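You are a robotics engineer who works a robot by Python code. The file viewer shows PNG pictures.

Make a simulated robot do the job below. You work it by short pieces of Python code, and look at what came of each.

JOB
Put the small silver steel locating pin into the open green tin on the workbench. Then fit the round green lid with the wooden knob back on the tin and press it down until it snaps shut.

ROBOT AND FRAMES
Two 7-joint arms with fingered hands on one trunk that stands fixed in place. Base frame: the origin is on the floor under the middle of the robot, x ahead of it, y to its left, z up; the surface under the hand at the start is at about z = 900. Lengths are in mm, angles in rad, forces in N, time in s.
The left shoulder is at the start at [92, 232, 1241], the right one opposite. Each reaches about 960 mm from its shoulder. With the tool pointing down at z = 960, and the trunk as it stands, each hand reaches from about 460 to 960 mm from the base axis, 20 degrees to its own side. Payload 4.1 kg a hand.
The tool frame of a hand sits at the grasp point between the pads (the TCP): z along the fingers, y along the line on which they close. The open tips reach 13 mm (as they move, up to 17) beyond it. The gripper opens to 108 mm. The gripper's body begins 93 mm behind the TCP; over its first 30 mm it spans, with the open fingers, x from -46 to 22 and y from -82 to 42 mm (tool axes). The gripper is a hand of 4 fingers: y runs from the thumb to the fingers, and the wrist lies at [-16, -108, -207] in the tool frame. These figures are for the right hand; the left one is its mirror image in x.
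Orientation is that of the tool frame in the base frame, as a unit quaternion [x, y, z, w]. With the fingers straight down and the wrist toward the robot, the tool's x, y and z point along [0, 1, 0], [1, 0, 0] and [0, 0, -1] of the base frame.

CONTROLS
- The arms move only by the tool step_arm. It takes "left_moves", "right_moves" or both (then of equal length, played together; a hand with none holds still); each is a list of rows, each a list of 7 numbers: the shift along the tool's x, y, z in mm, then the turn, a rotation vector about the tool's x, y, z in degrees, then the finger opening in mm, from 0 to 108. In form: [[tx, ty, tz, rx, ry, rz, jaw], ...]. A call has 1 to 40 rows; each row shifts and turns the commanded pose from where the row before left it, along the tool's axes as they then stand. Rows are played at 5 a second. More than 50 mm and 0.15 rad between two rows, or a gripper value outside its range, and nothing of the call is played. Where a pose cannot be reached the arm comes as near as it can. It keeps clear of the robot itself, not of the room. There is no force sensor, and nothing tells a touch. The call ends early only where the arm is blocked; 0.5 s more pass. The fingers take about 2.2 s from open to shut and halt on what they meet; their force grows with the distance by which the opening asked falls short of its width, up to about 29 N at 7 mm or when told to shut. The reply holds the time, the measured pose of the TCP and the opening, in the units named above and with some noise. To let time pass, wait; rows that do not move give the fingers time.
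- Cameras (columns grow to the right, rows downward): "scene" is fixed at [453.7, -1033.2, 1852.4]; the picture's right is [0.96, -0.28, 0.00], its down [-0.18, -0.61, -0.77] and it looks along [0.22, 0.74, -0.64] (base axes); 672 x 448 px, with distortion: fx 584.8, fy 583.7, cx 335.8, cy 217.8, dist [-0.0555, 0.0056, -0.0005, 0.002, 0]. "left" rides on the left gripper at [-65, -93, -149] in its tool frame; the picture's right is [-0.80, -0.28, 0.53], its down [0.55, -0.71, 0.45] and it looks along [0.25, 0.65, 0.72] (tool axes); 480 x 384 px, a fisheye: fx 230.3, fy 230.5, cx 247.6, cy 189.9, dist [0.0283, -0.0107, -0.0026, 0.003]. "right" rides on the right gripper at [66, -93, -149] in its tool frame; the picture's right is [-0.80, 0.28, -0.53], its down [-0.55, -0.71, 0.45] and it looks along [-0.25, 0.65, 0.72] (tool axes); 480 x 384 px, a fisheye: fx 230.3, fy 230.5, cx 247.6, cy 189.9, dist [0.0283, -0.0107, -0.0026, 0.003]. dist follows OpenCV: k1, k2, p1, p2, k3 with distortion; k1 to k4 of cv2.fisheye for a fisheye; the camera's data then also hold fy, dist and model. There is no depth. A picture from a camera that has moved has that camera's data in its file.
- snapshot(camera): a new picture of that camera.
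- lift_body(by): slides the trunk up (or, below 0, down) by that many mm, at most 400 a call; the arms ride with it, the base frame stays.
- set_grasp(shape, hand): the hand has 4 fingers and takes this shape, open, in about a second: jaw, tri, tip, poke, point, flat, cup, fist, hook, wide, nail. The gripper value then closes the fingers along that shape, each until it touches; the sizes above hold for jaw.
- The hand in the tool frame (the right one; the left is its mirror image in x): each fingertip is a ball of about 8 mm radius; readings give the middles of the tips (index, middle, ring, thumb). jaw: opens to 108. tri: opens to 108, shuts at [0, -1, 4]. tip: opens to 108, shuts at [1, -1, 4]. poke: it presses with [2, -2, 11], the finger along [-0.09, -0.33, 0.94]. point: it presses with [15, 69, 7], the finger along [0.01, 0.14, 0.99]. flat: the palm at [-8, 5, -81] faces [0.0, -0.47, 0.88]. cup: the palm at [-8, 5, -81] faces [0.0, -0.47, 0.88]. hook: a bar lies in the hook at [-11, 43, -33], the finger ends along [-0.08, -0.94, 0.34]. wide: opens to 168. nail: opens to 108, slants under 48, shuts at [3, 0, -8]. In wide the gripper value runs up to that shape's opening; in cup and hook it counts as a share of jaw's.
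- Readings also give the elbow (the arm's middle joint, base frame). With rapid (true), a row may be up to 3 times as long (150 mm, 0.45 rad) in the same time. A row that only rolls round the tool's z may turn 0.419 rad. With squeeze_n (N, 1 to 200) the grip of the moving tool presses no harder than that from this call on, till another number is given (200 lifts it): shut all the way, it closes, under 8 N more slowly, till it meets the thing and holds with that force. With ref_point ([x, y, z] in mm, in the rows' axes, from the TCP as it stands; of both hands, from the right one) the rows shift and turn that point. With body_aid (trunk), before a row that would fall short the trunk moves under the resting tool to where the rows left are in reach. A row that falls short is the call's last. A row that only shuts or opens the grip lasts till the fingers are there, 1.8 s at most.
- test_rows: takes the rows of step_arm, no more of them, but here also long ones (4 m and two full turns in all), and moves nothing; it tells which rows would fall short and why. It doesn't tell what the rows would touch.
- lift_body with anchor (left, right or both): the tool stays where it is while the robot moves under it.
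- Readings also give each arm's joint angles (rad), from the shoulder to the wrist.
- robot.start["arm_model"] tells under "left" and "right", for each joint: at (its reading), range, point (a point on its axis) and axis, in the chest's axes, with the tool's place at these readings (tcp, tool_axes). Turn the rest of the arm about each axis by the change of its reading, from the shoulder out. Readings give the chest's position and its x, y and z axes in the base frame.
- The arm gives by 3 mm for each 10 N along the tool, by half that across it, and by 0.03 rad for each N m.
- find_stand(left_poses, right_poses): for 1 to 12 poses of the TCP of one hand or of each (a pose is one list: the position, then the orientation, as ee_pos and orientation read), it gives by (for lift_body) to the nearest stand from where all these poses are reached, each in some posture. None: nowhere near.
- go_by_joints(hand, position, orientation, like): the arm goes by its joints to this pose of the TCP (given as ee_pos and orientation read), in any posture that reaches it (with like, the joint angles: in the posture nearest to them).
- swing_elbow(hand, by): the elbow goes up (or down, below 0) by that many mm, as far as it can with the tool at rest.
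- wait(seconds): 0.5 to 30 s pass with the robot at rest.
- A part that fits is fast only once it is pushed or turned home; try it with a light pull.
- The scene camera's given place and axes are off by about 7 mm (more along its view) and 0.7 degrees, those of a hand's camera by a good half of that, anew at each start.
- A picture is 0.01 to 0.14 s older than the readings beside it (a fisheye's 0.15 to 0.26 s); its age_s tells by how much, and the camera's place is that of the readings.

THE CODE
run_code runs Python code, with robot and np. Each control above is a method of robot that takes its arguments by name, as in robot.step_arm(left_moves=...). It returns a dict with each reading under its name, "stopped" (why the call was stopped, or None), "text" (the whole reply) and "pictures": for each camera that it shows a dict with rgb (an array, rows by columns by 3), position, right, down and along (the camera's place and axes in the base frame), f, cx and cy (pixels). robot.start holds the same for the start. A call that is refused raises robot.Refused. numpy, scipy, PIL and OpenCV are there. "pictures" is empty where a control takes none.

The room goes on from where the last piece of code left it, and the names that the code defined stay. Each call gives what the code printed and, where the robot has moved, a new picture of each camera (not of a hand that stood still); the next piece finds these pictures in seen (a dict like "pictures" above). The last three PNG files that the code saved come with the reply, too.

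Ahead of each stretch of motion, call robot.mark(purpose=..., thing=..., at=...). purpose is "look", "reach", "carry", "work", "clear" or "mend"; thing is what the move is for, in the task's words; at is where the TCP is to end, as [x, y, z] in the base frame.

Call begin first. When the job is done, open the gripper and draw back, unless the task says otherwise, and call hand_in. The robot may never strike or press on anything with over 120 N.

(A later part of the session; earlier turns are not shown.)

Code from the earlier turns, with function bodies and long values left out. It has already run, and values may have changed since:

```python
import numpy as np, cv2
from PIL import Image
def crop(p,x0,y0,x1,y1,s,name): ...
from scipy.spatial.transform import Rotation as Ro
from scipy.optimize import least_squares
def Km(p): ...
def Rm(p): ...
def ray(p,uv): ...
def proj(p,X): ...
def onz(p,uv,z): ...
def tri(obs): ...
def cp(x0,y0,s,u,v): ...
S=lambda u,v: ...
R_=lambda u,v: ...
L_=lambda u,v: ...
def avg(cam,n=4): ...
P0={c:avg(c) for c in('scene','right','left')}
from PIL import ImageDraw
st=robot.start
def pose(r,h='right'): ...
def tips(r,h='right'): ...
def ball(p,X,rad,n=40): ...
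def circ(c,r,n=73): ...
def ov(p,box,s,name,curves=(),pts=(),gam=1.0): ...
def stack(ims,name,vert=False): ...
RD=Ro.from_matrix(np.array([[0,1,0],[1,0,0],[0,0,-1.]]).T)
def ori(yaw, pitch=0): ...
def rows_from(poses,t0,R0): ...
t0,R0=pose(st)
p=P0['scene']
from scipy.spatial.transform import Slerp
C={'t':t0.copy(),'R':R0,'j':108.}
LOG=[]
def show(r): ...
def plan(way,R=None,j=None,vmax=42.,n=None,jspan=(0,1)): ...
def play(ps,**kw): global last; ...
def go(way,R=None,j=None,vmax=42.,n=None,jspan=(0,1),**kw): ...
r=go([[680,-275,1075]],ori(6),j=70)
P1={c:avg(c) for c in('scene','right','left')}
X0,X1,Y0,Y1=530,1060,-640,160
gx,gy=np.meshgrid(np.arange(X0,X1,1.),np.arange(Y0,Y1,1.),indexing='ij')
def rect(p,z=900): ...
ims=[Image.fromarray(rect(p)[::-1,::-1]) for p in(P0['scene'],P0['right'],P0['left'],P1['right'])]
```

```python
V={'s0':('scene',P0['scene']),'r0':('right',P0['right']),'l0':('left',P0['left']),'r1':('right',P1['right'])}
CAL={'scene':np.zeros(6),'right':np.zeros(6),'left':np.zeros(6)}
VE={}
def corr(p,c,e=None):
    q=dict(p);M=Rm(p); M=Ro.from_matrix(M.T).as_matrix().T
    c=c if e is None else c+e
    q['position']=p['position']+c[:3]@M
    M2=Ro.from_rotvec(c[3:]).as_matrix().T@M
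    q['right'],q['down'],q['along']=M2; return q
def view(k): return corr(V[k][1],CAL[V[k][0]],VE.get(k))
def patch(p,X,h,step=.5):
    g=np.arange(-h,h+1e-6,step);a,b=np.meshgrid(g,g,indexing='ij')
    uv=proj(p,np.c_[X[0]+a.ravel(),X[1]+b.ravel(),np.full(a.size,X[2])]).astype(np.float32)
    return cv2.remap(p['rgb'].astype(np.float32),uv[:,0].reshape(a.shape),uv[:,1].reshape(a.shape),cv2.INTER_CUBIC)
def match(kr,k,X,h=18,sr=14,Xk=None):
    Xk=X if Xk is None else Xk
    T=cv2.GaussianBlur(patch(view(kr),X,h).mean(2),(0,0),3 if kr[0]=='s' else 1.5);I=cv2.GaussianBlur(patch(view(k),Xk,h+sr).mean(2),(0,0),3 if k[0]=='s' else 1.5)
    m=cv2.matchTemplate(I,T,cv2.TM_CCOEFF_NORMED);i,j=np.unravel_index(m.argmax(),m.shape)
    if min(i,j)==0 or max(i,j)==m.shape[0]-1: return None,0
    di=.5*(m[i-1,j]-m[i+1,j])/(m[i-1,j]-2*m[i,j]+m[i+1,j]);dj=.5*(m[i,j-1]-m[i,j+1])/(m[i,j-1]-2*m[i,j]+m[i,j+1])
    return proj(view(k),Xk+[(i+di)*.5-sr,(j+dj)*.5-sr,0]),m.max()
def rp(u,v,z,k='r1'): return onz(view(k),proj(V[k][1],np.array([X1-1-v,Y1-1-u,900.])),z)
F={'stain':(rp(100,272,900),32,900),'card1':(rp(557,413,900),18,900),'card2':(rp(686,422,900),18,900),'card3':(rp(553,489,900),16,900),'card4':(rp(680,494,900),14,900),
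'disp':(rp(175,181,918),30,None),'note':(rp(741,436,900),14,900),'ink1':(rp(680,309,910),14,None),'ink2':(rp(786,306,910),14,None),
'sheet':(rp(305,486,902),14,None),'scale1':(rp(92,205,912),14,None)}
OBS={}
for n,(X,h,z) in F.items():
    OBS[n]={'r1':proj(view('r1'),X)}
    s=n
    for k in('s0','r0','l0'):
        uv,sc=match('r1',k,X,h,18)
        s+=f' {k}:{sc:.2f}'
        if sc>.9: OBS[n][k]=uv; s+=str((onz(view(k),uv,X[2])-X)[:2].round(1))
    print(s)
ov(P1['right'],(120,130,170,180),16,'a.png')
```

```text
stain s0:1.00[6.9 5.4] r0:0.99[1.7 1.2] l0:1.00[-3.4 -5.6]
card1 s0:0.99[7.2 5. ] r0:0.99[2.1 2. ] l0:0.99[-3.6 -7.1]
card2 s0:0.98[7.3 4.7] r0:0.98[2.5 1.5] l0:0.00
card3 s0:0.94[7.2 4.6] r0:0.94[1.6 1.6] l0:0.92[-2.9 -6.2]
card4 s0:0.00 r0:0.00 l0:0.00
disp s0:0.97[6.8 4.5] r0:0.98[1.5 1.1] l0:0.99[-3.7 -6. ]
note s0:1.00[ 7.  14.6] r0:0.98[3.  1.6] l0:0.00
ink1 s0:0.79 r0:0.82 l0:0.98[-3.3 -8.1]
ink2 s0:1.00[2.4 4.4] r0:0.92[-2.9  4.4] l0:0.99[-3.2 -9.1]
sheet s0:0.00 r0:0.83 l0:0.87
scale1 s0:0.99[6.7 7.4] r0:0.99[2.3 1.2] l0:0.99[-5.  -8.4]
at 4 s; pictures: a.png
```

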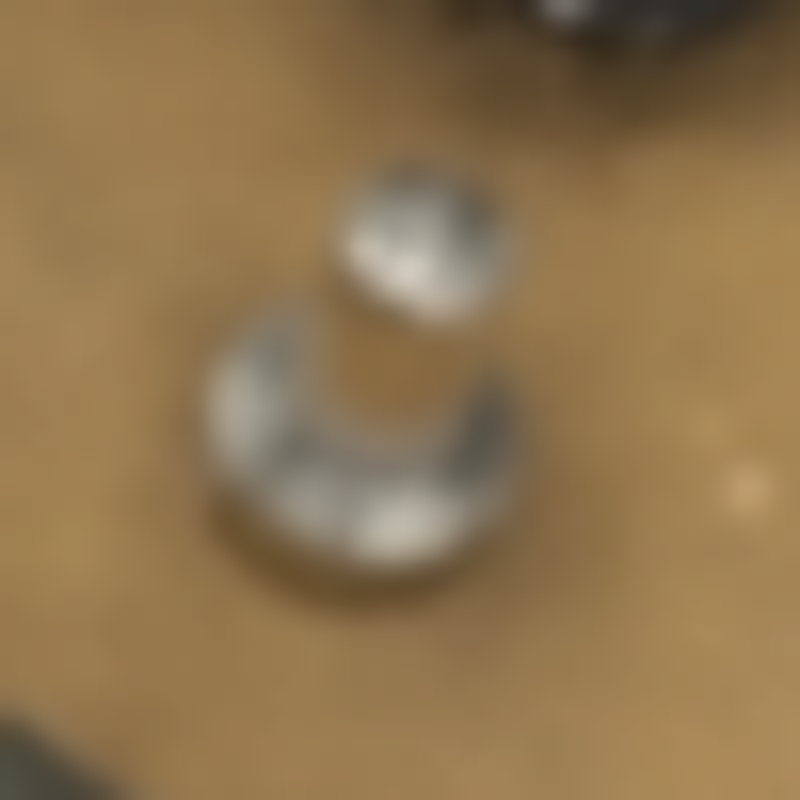

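```python
del OBS['ink1'],OBS['ink2'],OBS['card4'],OBS['sheet'],OBS['scale1']; del OBS['note']['s0']
PLANE={'stain','card1','card2','card3','note','speck'}
SIG={n:.3 for n in OBS}
OBS['pintop']={'s0':cp(335,235,16,465,278),'r0':cp(80,70,6,155,137),'l0':cp(310,80,6,126,582),'r1':cp(120,130,16,425,243)}
OBS['collar']={'s0':cp(335,235,16,461,432),'r0':cp(80,70,6,148,192),'l0':cp(310,80,6,146,614),'r1':cp(120,130,16,365,425)}
OBS['speck']={'s0':cp(335,235,16,737,583),'l0':cp(310,80,6,171,540),'r1':cp(120,130,16,747,490)}
OBS['knob']={'s0':cp(312,315,16,485,316),'r0':cp(80,70,6,377,598),'l0':cp(310,80,6,731,481)}
OBS['tin']={'s0':cp(385,272,14,428,303),'r0':cp(80,70,6,572,247),'l0':cp(310,80,6,402,208)}
OBS['stamp']={'s0':cp(300,230,6,707,738),'r0':cp(80,70,6,765,515),'l0':cp(310,80,6,690,140)}
SIG.update(pintop=.6,collar=.6,speck=.3,knob=.4,tin=.5,stamp=.5)
PRI={'scene':np.r_[4,4,7,np.radians([.45,.45,.45])],'right':np.r_[2.3,2.3,3,np.radians([.3,.3,.3])],'left':np.r_[2.3,2.3,3,np.radians([.3,.3,.3])]}
PE=np.r_[.4,.4,.4,np.radians([.1,.1,.1])]
FIX=[] # (view, X world, uv, sigma)
def BA(verbose=True):
    global ZT,PT
    names=list(OBS);cams=list(CAL);vs=[k for k in V if k[0]!='s']
    Xi=[tri([(view(k),uv) for k,uv in OBS[n].items()])[0] for n in names]
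    def unpack(x):
        cal={c:x[6*i:6*i+6]*PRI[c] for i,c in enumerate(cams)}
        ve={k:x[18+6*i:24+6*i]*PE for i,k in enumerate(vs)}
        o=18+6*len(vs); return cal,ve,x[o],x[o+1:].reshape(-1,3),o
    def res(x,det=False):
        cal,ve,zt,X,o=unpack(x); out=[x[:o],[(zt-900)/4]];D={}
        for k in V:
            p=corr(V[k][1],cal[V[k][0]],ve.get(k)); idx=[i for i,n in enumerate(names) if k in OBS[n]]
            if idx:
                e=proj(p,X[idx])-np.array([OBS[names[i]][k] for i in idx])
                out.append((e/np.array([SIG[names[i]] for i in idx])[:,None]).ravel())
                for i,ee in zip(idx,e): D[names[i],k]=ee
            for kk,Xw,uv,sg in FIX:
                if kk==k: out.append((proj(p,Xw)-uv)/sg); D['fix',k,tuple(np.round(Xw))]=proj(p,Xw)-uv
        out.append([(X[i,2]-zt)/.4 for i,n in enumerate(names) if n in PLANE])
        return D if det else np.concatenate(out)
    s=least_squares(res,np.r_[np.zeros(18+6*len(vs)),900,np.ravel(Xi)],loss='soft_l1',f_scale=2)
    cal,ve,ZT,X,o=unpack(s.x);CAL.update(cal);VE.update(ve);PT=dict(zip(names,X))
    sd=np.sqrt(np.diag(np.linalg.inv(s.jac.T@s.jac)));D=res(s.x,True)
    print('cost',round(s.cost,1),'table',ZT.round(1),sd[o].round(1))
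    for c in cams: print(c,cal[c][:3].round(1),np.degrees(cal[c][3:]).round(2))
    if verbose:
      for i,n in enumerate(names): 
        if not n.startswith('t_'): print(n,X[i].round(1),'sd',sd[o+1+3*i:o+4+3*i].round(1),{k:D[n,k].round(1).tolist() for k in OBS[n]})
      for k in D:
        if k[0]=='fix': print(k,D[k].round(1))
BA()
```

```text
cost 6.4 table 903.3 2.3
scene [-2.2  2.4  1.7] [-0.07 -0.2   0.09]
right [ 1.1  0.7 -0.4] [-0.01 -0.06 -0.07]
left [-0.8  0.1  3.1] [-0.02 -0.23 -0.04]
stain [784.1  55.9 903.3] sd [3.  2.8 2.4] {'r1': [-0.1, -0.1], 's0': [0.1, 0.1], 'r0': [-0.1, 0.0], 'l0': [0.1, -0.0]}
card1 [ 645.1 -397.4  903.5] sd [2.5 2.2 2.3] {'r1': [-0.1, 0.0], 's0': [0.0, 0.0], 'r0': [0.1, 0.1], 'l0': [-0.2, 0.0]}
card2 [ 636.6 -525.6  903.3] sd [2.6 2.3 2.4] {'r1': [0.1, -0.0], 's0': [0.1, -0.0], 'r0': [-0.1, 0.1]}
card3 [ 569.8 -393.6  903.3] sd [2.5 2.1 2.3] {'r1': [-0.1, 0.0], 's0': [0.1, 0.0], 'r0': [0.1, -0.2], 'l0': [0.2, 0.1]}
disp [857.9 -29.7 921. ] sd [3.2 2.6 2.7] {'r1': [0.0, 0.1], 's0': [0.1, -0.1], 'r0': [-0.1, 0.0], 'l0': [0.0, -0.0]}
note [ 623.  -580.2  903.3] sd [2.7 2.4 2.4] {'r1': [0.1, -0.1], 'r0': [-0.1, 0.1]}
pintop [ 781.3 -118.7  943.4] sd [3.  2.4 2.9] {'s0': [0.1, 0.0], 'r0': [-0.1, -0.1], 'l0': [0.0, -0.1], 'r1': [-0.0, 0.0]}
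collar [ 781.1 -119.4  913.6] sd [3.1 2.5 3.1] {'s0': [0.0, 0.1], 'r0': [-0.1, -0.5], 'l0': [0.0, 0.5], 'r1': [0.3, 0.1]}
speck [ 812.7 -149.2  903.2] sd [2.9 2.3 2.4] {'s0': [-0.1, -0.1], 'l0': [0.1, -0.1], 'r1': [0.0, -0.1]}
knob [ 666.  -329.4  941.1] sd [2.5 2.2 2.4] {'s0': [-0.1, -0.0], 'r0': [0.1, 0.0], 'l0': [-0.1, 0.0]}
tin [ 828.3 -300.8  979.5] sd [2.9 2.4 2.6] {'s0': [-0.3, 0.2], 'r0': [0.2, 0.0], 'l0': [-0.4, -0.1]}
stamp [ 782.8 -428.1  963.2] sd [2.8 2.4 2.6] {'s0': [-0.2, 0.1], 'r0': [0.2, -0.0], 'l0': [-0.2, -0.0]}
at 4 s; pictures: none, as the robot has not moved
```

```python
robot.mark(purpose='reach',thing='small silver steel locating pin',at=[781,-119,935])
r=go([[765,-140,1010],[781,-119,972]],ori(10),j=40)
P2={c:avg(c) for c in('scene','right','left')}; r2=r
V['r2']=('right',P2['right'])
p=view('r2'); sc=corr(P2['scene'],CAL['scene'])
def pinc(c,zt): return [circ([c[0],c[1],zt],14),circ([c[0],c[1],zt+10],14),circ([c[0],c[1],zt+38],7.5)]
ov(p,(190,180,310,320),7,'a.png',pinc(PT['collar'],ZT)+[ball(p,X,8) for X in tips(r)])
ov(sc,(320,200,410,290),10,'b.png',pinc(PT['collar'],ZT)+[ball(sc,X,8) for X in tips(r)])
```

```text
stopped None clock 6.4 pos [ 780.  -117.2  972.2] err [-1.   1.8  0.2] rot err deg [0.07 0.09 0.18] grip 40.3
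 tips [[10.9, 27.6, 3.6], [-8.7, 27.6, 3.8], [-26.6, -8.5, -60.4], [-2.0, -26.7, 2.8]] joints [1.058, 0.604, -0.873, 1.55, 0.716, -1.332, 0.831] elbow [424.6, -371.7, 1097.6] chest [5.5, -0.6, 1217.0]
at 6 s; pictures: scene, right, a.png, b.png
```

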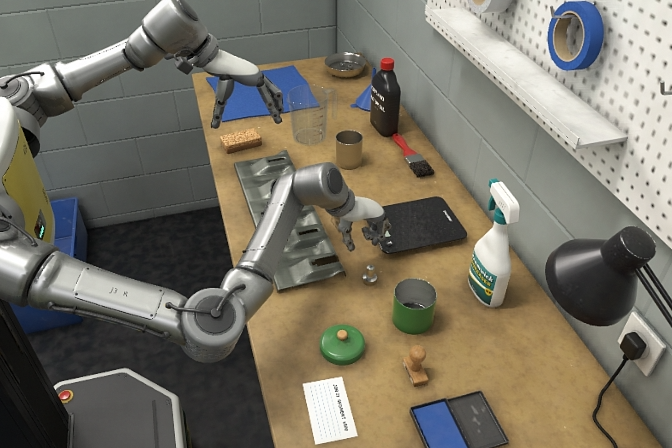

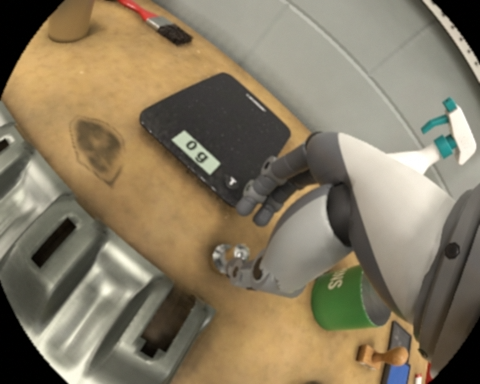

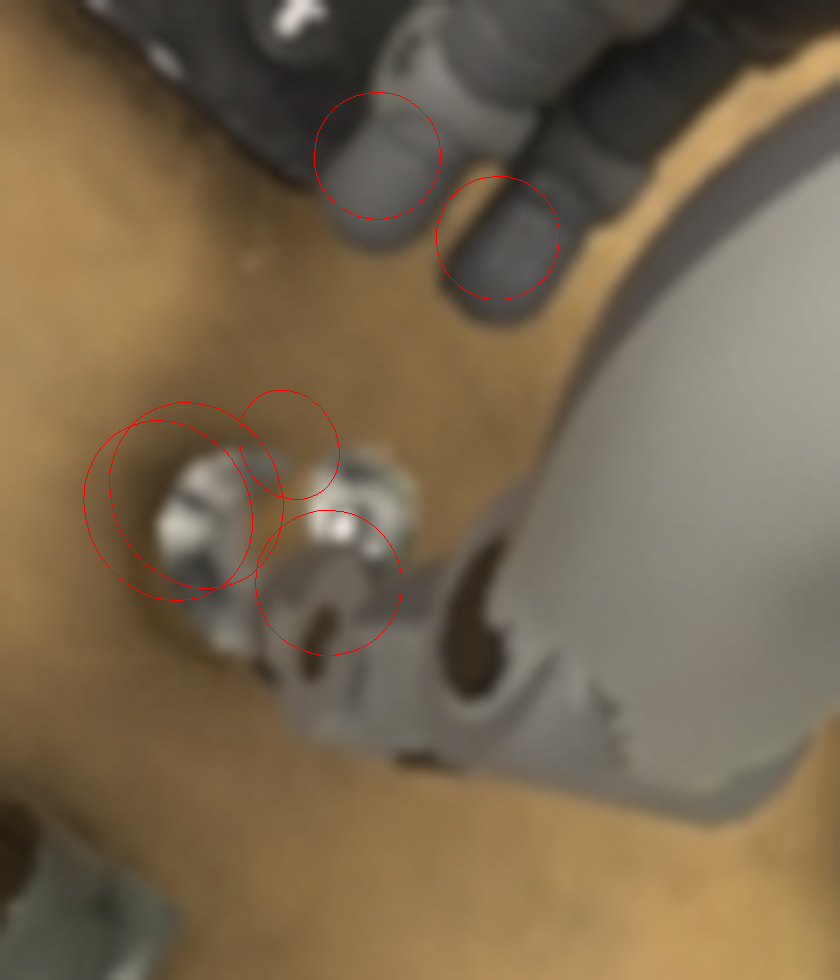

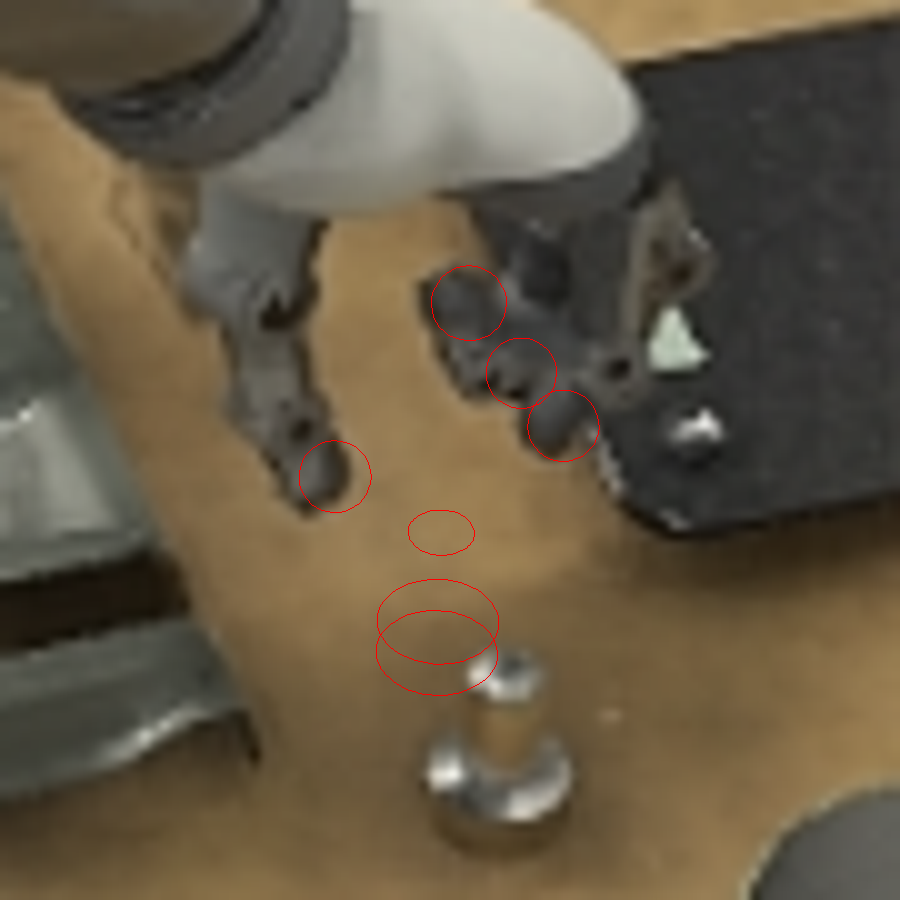

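```python
print(tri([(sc,cp(320,200,10,506,675)),(p,cp(190,180,7,362,503))]))
print(onz(sc,cp(320,200,10,506,675),943),onz(p,cp(190,180,7,362,503),943))
Q={c:avg(c,3) for c in('scene','right','left')}
stack([ov(q['scene'],(330,235,400,305),6,'t.png') for q in(P0,P1,P2,Q)],'a.png')
stack([ov(q['left'],(300,140,400,220),4,'t.png') for q in(P0,P1,P2,Q)],'b.png')
d=np.abs(Q['scene']['rgb'].astype(int)-P0['scene']['rgb']).max(2)
Image.fromarray(np.clip(d*4,0,255).astype(np.uint8)).resize((1344,896)).save('c.png')
```

```text
(array([ 792.74288493, -140.93564675,  915.73773514]), [array([ 1.1, -0.8]), array([-1.5,  2.5])])
[ 779.68633477 -168.73744044  943.        ] [ 780.18895415 -131.54693306  943.        ]
at 6 s; pictures: t.png, b.png, c.png
```

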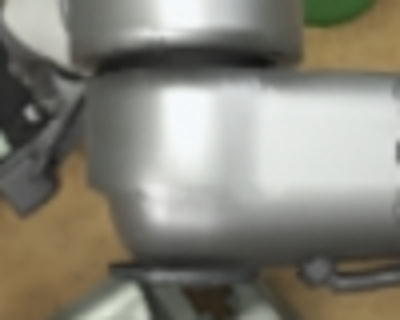

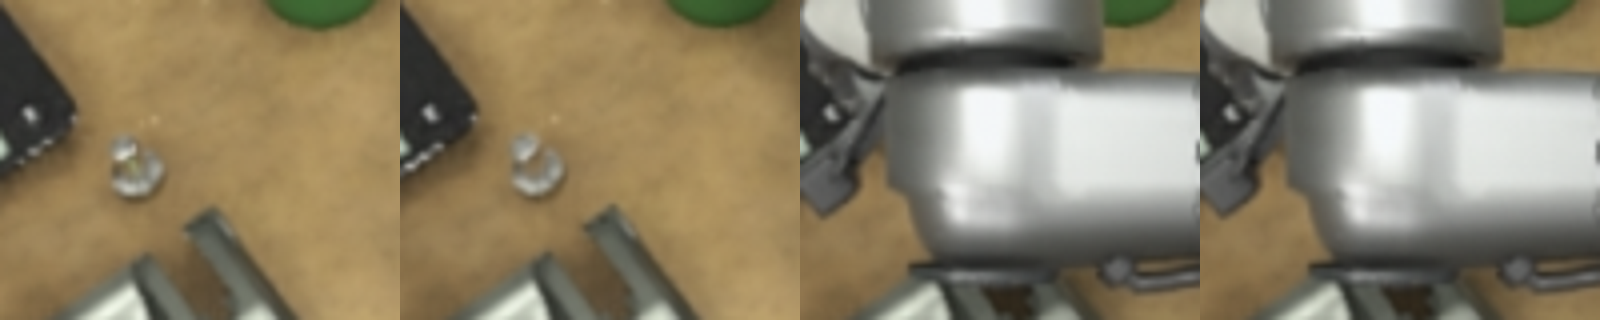

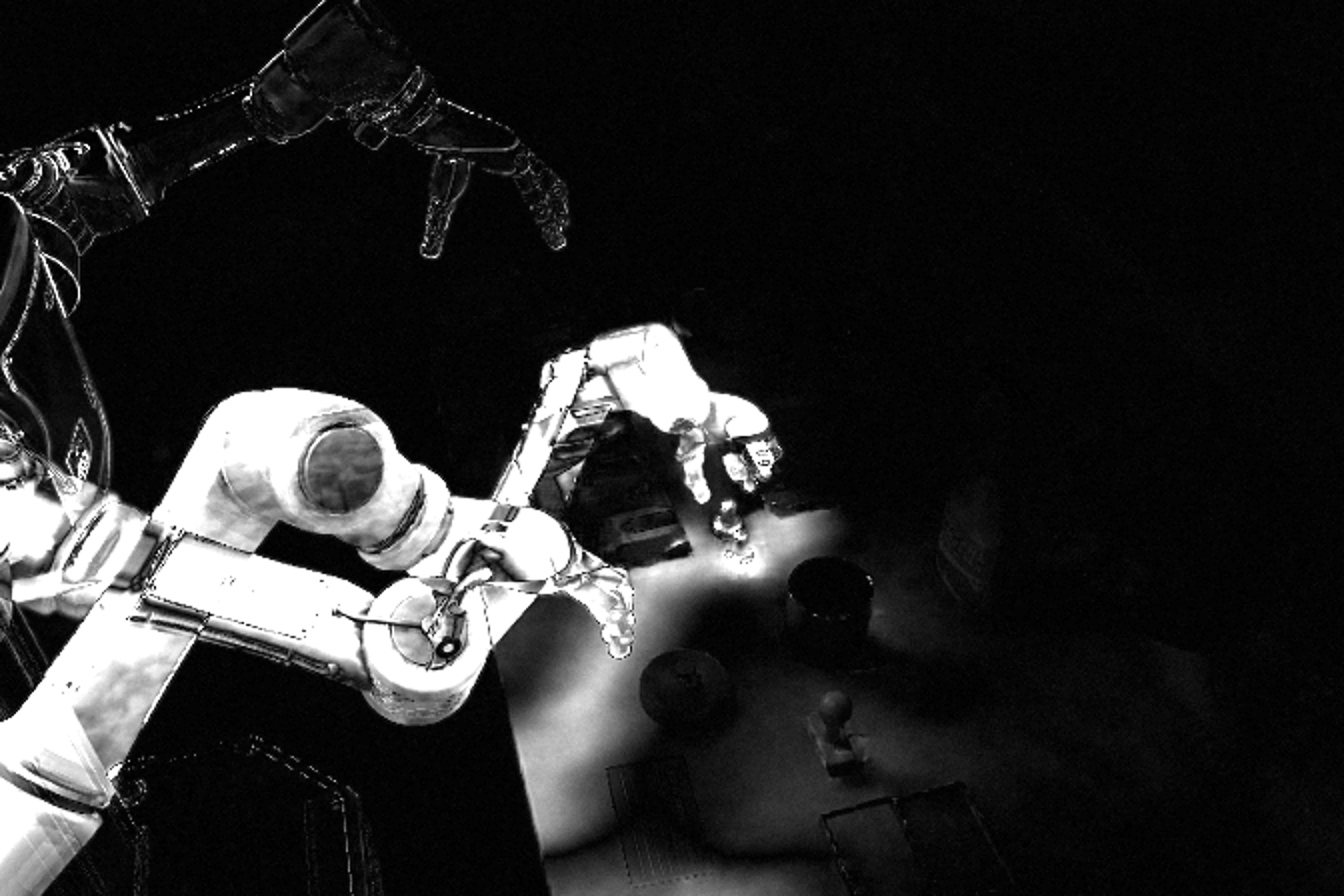

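```python
stack([ov(q['scene'],(330,235,400,305),6,'t.png') for q in(P0,P2,Q)],'t2.png'); Image.open('t2.png').save('a.png')
stack([ov(q,(190,210,310,330),4,'t.png') for q in(r2['pictures']['right'],P2['right'],Q['right'])],'t2.png'); Image.open('t2.png').save('b.png')
Image.fromarray(Q['right']['rgb']).resize((960,768),Image.BICUBIC).save('c.png')
rr=robot.snapshot(camera='right'); print(rr['text'])
```

```text
Traceback (most recent call last):
  File "code12", line 3, in <module>
    stack([ov(q,(190,210,310,330),4,'t.png') for q in(r2['pictures']['right'],P2['right'],Q['right'])],'t2.png'); Image.open('t2.png').save('b.png')
                                                      ~~~~~~~~~~~~~~^^^^^^^^^
KeyError: 'right'
at 6 s; pictures: t.png, t2.png, a.png
```

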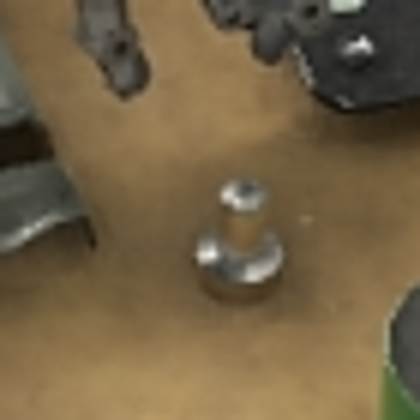

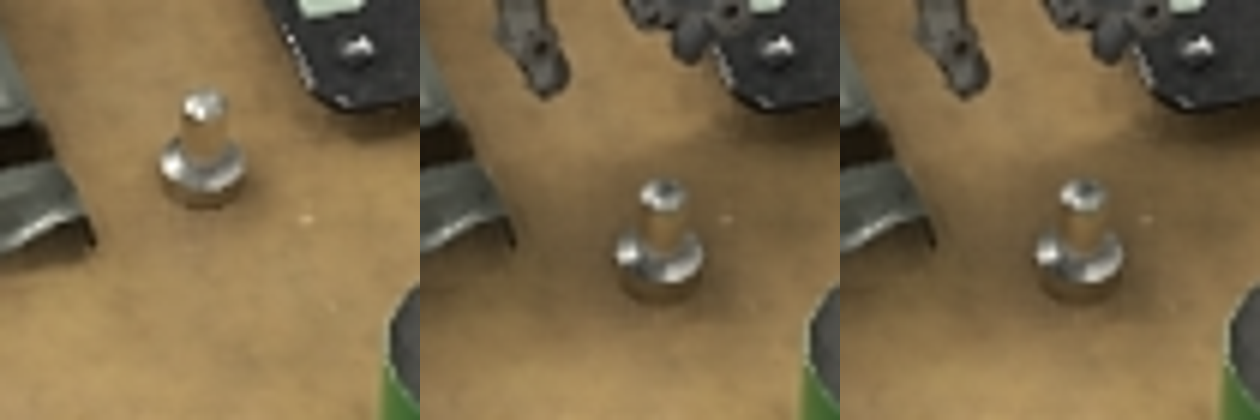

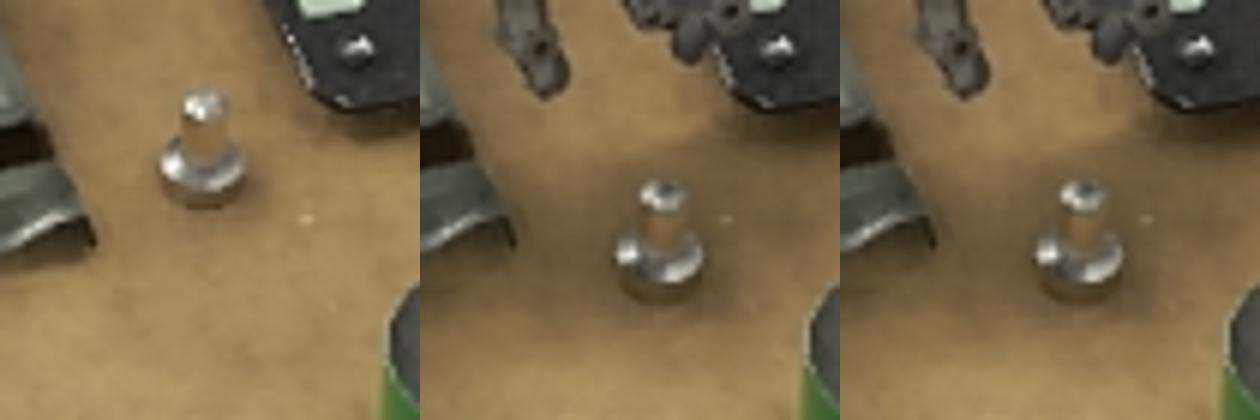

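```python
def ov(p,box,s,name=None,curves=(),pts=(),gam=1.0):
    x0,y0,x1,y1=[int(b) for b in box]
    a=p['rgb']
    if gam!=1: a=(255*(a/255.)**gam).astype(np.uint8)
    im=Image.fromarray(a).crop((x0,y0,x1,y1)).resize(((x1-x0)*s,(y1-y0)*s),Image.BICUBIC)
    d=ImageDraw.Draw(im)
    f=lambda uv:[tuple(q) for q in (np.atleast_2d(uv)-[x0,y0]+.5)*s-.5]
    for c in curves: d.line(f(proj(p,c)),fill=(255,0,0),width=1)
    for X in pts:
        u,v=f(proj(p,X))[0]; d.line([(u-5,v),(u+5,v)],fill=(255,0,255)); d.line([(u,v-5),(u,v+5)],fill=(255,0,255))
    if name: im.save(name)
    return im
rr=robot.snapshot(camera='right'); print(rr['text'],rr['pictures']['right']['age_s'])
stack([ov(q,(190,210,310,330),4) for q in(P2['right'],Q['right'],rr['pictures']['right'])],'b.png')
Image.fromarray(rr['pictures']['right']['rgb']).resize((960,768),Image.BICUBIC).save('c.png')
```

```text
taken 0.178
at 6 s; pictures: b.png, c.png
```

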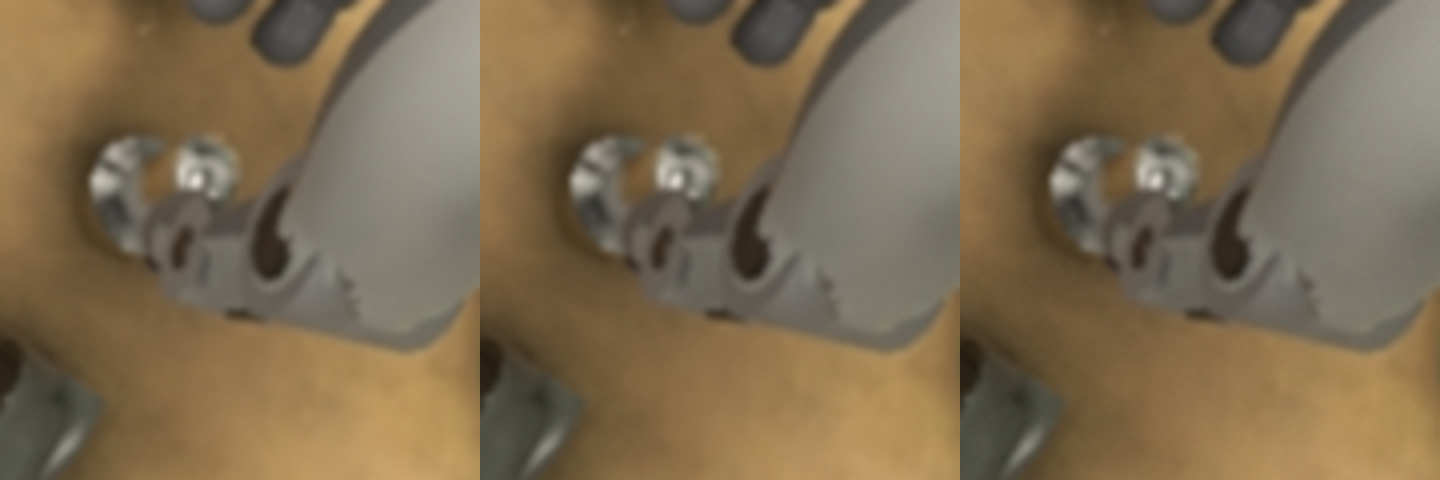

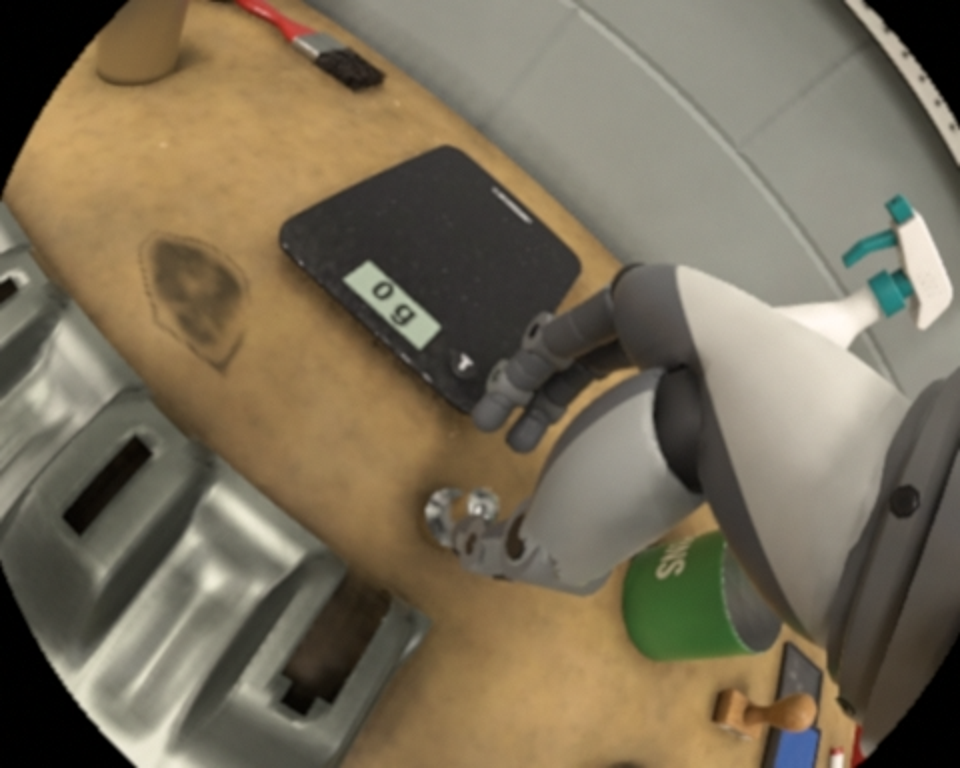

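```python
r=robot.wait(seconds=0.5); show(r)
P3={c:avg(c) for c in('scene','right')}; r3=r
V['r3']=('right',P3['right'])
p=view('r3'); sc=corr(P3['scene'],CAL['scene'])
c=[779.7,-168.7]
ov(p,(190,200,310,320),7,'a.png',pinc(c,ZT)+[ball(p,X,8) for X in tips(r)])
ov(sc,(320,220,410,310),10,'b.png',pinc(c,ZT)+[ball(sc,X,8) for X in tips(r)])
```

```text
stopped None clock 7.0 pos [ 780.1 -117.4  972.4] err [-0.9  1.6  0.4] rot err deg [-0.    0.    0.18] grip 40.4
 tips [[8.6, 28.2, 4.3], [-8.6, 27.0, 4.2], [-26.6, -8.5, -60.4], [-1.9, -28.1, 2.8]] joints [1.058, 0.604, -0.871, 1.55, 0.716, -1.33, 0.833] elbow [421.4, -371.9, 1097.8] chest [5.5, -0.6, 1217.0]
at 7 s; pictures: scene, a.png, b.png
```

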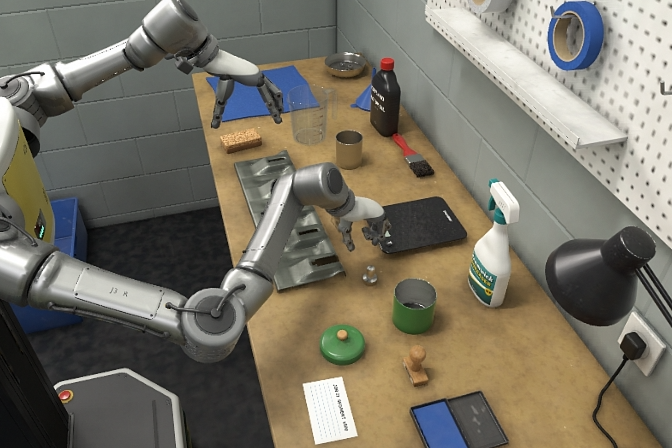

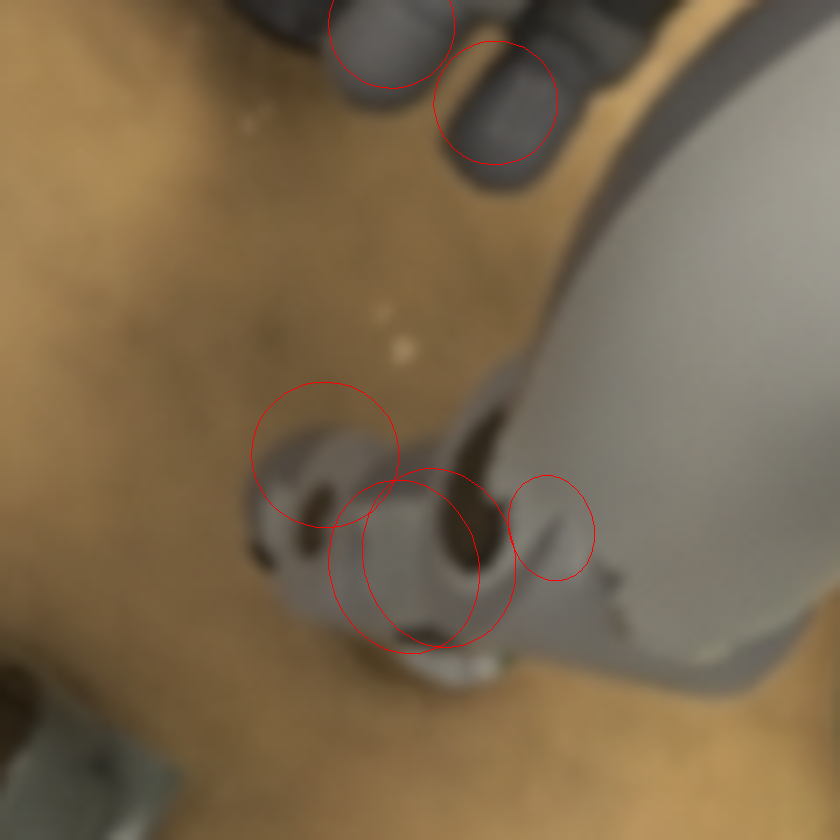

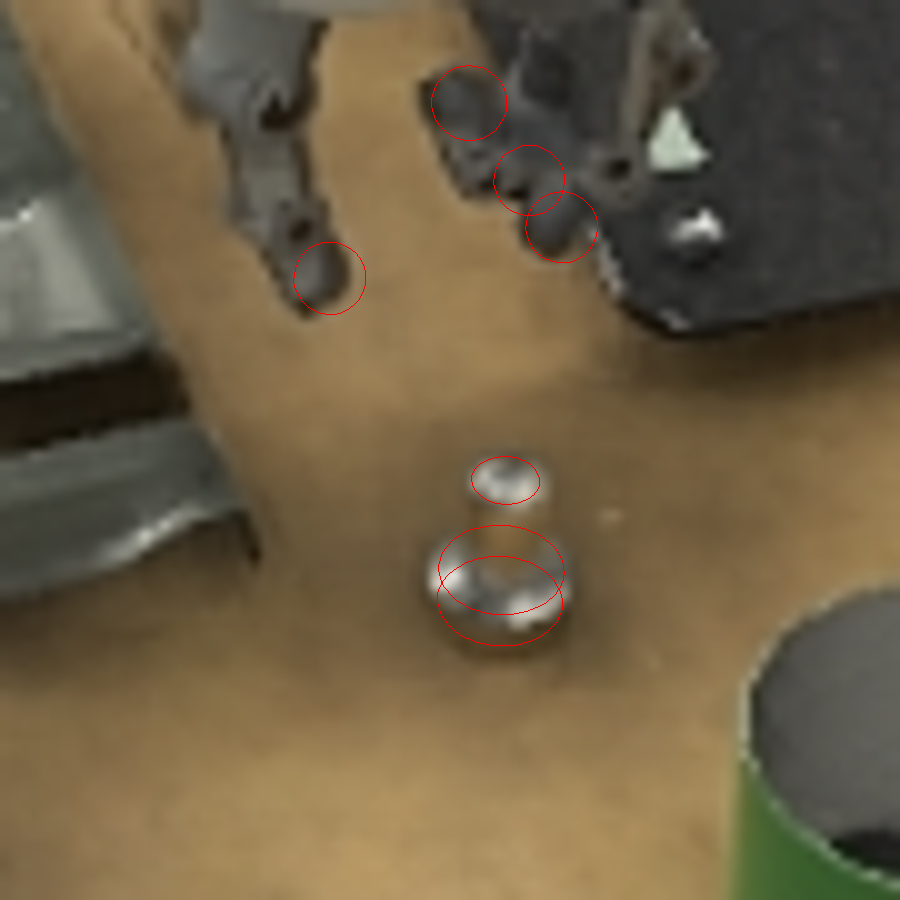

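```python
del V['r2']
for n,h in(('stain',32),('disp',30)):
    uv,s=match('r1','r3',PT[n],h,10); print(n,s,uv-proj(view('r3'),PT[n])); OBS[n]['r3']=uv
OBS['speck']['r3']=cp(190,200,7,402,350)
print(proj(view('r3'),PT['speck']),OBS['speck']['r3'],proj(view('r3'),PT['stamp']))
BA()
sc=corr(P3['scene'],CAL['scene']);p=view('r3')
print(onz(sc,cp(320,220,10,506,479),PT['pintop'][2]),onz(sc,cp(320,220,10,502,577),PT['collar'][2]))
def tinc(c,zb,zr,r): return [circ([c[0],c[1],zb],r),circ([c[0],c[1],zr],r)]
ov(p,(300,250,420,384),7,'a.png',tinc(PT['tin'],ZT,PT['tin'][2],40),[PT['stamp']])
ov(sc,(385,272,445,340),14,'b.png',tinc(PT['tin'],ZT,PT['tin'][2],40))
```

```text
stain 0.99511015 [1.10434746 2.40510059]
disp 0.9823027 [0.81807172 2.47119396]
[247.05575246 247.75453405] [247.         249.57142857] [398.8445707  354.10935402]
cost 10.6 table 903.9 2.2
scene [-2.3  2.1  2.7] [-0.13 -0.21  0.11]
right [ 1.3  0.2 -0.7] [-0.13 -0.01 -0.13]
left [-0.2 -0.   4.4] [ 0.02 -0.08 -0.04]
stain [783.1  52.9 904. ] sd [2.5 2.3 2.2] {'r1': [0.1, 0.0], 's0': [0.3, 0.1], 'r0': [0.0, -0.0], 'l0': [0.2, -0.1], 'r3': [-0.2, -0.1]}
card1 [ 644.4 -398.5  904. ] sd [2.4 2.1 2.2] {'r1': [-0.0, 0.1], 's0': [0.1, 0.0], 'r0': [0.1, 0.1], 'l0': [-0.2, 0.0]}
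card2 [ 635.8 -526.6  904. ] sd [2.6 2.2 2.2] {'r1': [-0.0, -0.1], 's0': [0.1, 0.1], 'r0': [-0.1, 0.1]}
card3 [ 569.2 -394.6  903.9] sd [2.4 2.1 2.2] {'r1': [-0.1, -0.0], 's0': [0.0, -0.0], 'r0': [0.1, -0.2], 'l0': [0.3, 0.1]}
disp [856.3 -32.3 921.7] sd [2.7 2.2 2.4] {'r1': [0.1, 0.2], 's0': [-0.0, -0.1], 'r0': [-0.1, -0.0], 'l0': [0.1, -0.1], 'r3': [-0.0, -0.1]}
note [ 622.2 -581.4  904. ] sd [2.7 2.4 2.2] {'r1': [-0.0, -0.2], 'r0': [-0.1, 0.2]}
pintop [ 780.4 -120.3  943.8] sd [2.7 2.2 2.8] {'s0': [0.1, -0.0], 'r0': [-0.2, -0.1], 'l0': [-0.0, -0.1], 'r1': [0.0, 0.2]}
collar [ 780.2 -121.1  914.1] sd [2.8 2.3 3. ] {'s0': [0.0, 0.0], 'r0': [-0.1, -0.6], 'l0': [-0.1, 0.5], 'r1': [0.4, 0.3]}
speck [ 811.5 -150.6  903.6] sd [2.5 2.1 2.2] {'s0': [-0.2, -0.2], 'l0': [-0.0, -0.0], 'r1': [-0.1, -0.0], 'r3': [0.2, -0.0]}
knob [ 665.3 -330.5  941.5] sd [2.4 2.1 2.3] {'s0': [-0.1, -0.0], 'r0': [0.1, 0.1], 'l0': [-0.1, 0.0]}
tin [ 827.2 -302.1  979.8] sd [2.7 2.3 2.5] {'s0': [-0.3, 0.2], 'r0': [0.2, 0.0], 'l0': [-0.4, -0.2]}
stamp [ 781.8 -429.2  963.7] sd [2.6 2.3 2.5] {'s0': [-0.2, 0.1], 'r0': [0.1, -0.0], 'l0': [-0.2, -0.1]}
[ 778.09464135 -171.98374971  943.79431346] [ 777.90534251 -172.91135221  914.07077525]
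at 7 s; pictures: a.png, b.png
```

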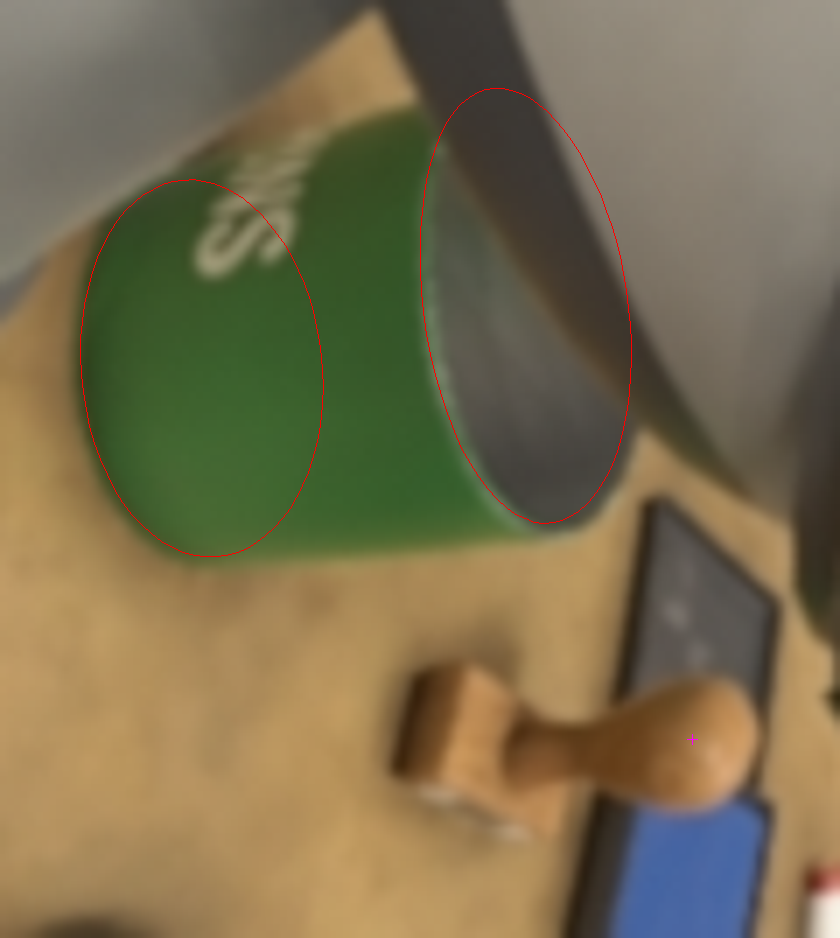

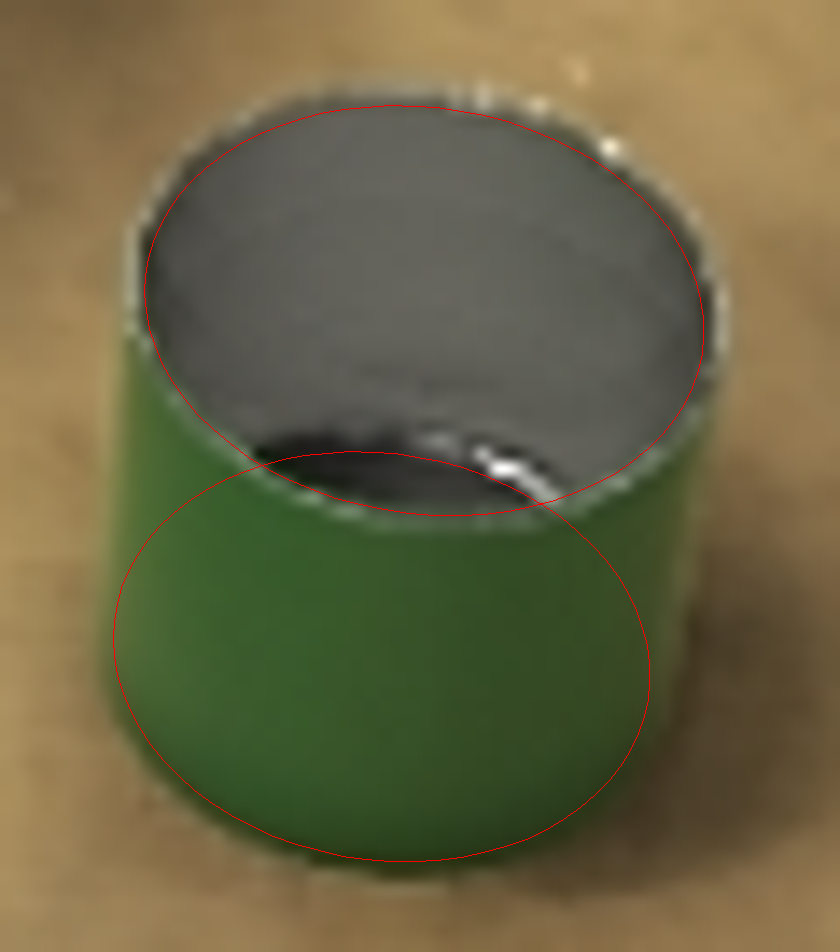

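```python
PIN=np.array([778,-172.5])
robot.mark(purpose='reach',thing='small silver steel locating pin',at=[777,-173,936])
r=go([[777.5,-170,964],[777.5,-174.3,936]],vmax=20)
P4={c:avg(c) for c in('scene','right')}; r4=r
V['r4']=('right',P4['right'])
p=view('r4'); sc=corr(P4['scene'],CAL['scene'])
def pinc(c,zt): return [circ([c[0],c[1],zt],16),circ([c[0],c[1],zt+10],16),circ([c[0],c[1],zt+38],8.5)]
ov(p,(190,180,310,300),7,'a.png',pinc(PIN,ZT)+[ball(p,X,8) for X in tips(r)])
ov(sc,(325,225,415,315),10,'b.png',pinc(PIN,ZT)+[ball(sc,X,8) for X in tips(r)])
```

```text
stopped None clock 8.7 pos [ 776.6 -174.8  936.5] err [-0.9 -0.5  0.5] rot err deg [-0.    0.    0.18] grip 40.4
 tips [[8.6, 28.2, 4.3], [-8.6, 27.0, 4.2], [-26.6, -8.5, -60.4], [-1.9, -28.1, 2.8]] joints [0.97, 0.691, -0.864, 1.573, 0.724, -1.243, 0.782] elbow [399.9, -410.8, 1082.0] chest [6.2, -0.9, 1217.1]
at 9 s; pictures: scene, right, a.png, b.png
```

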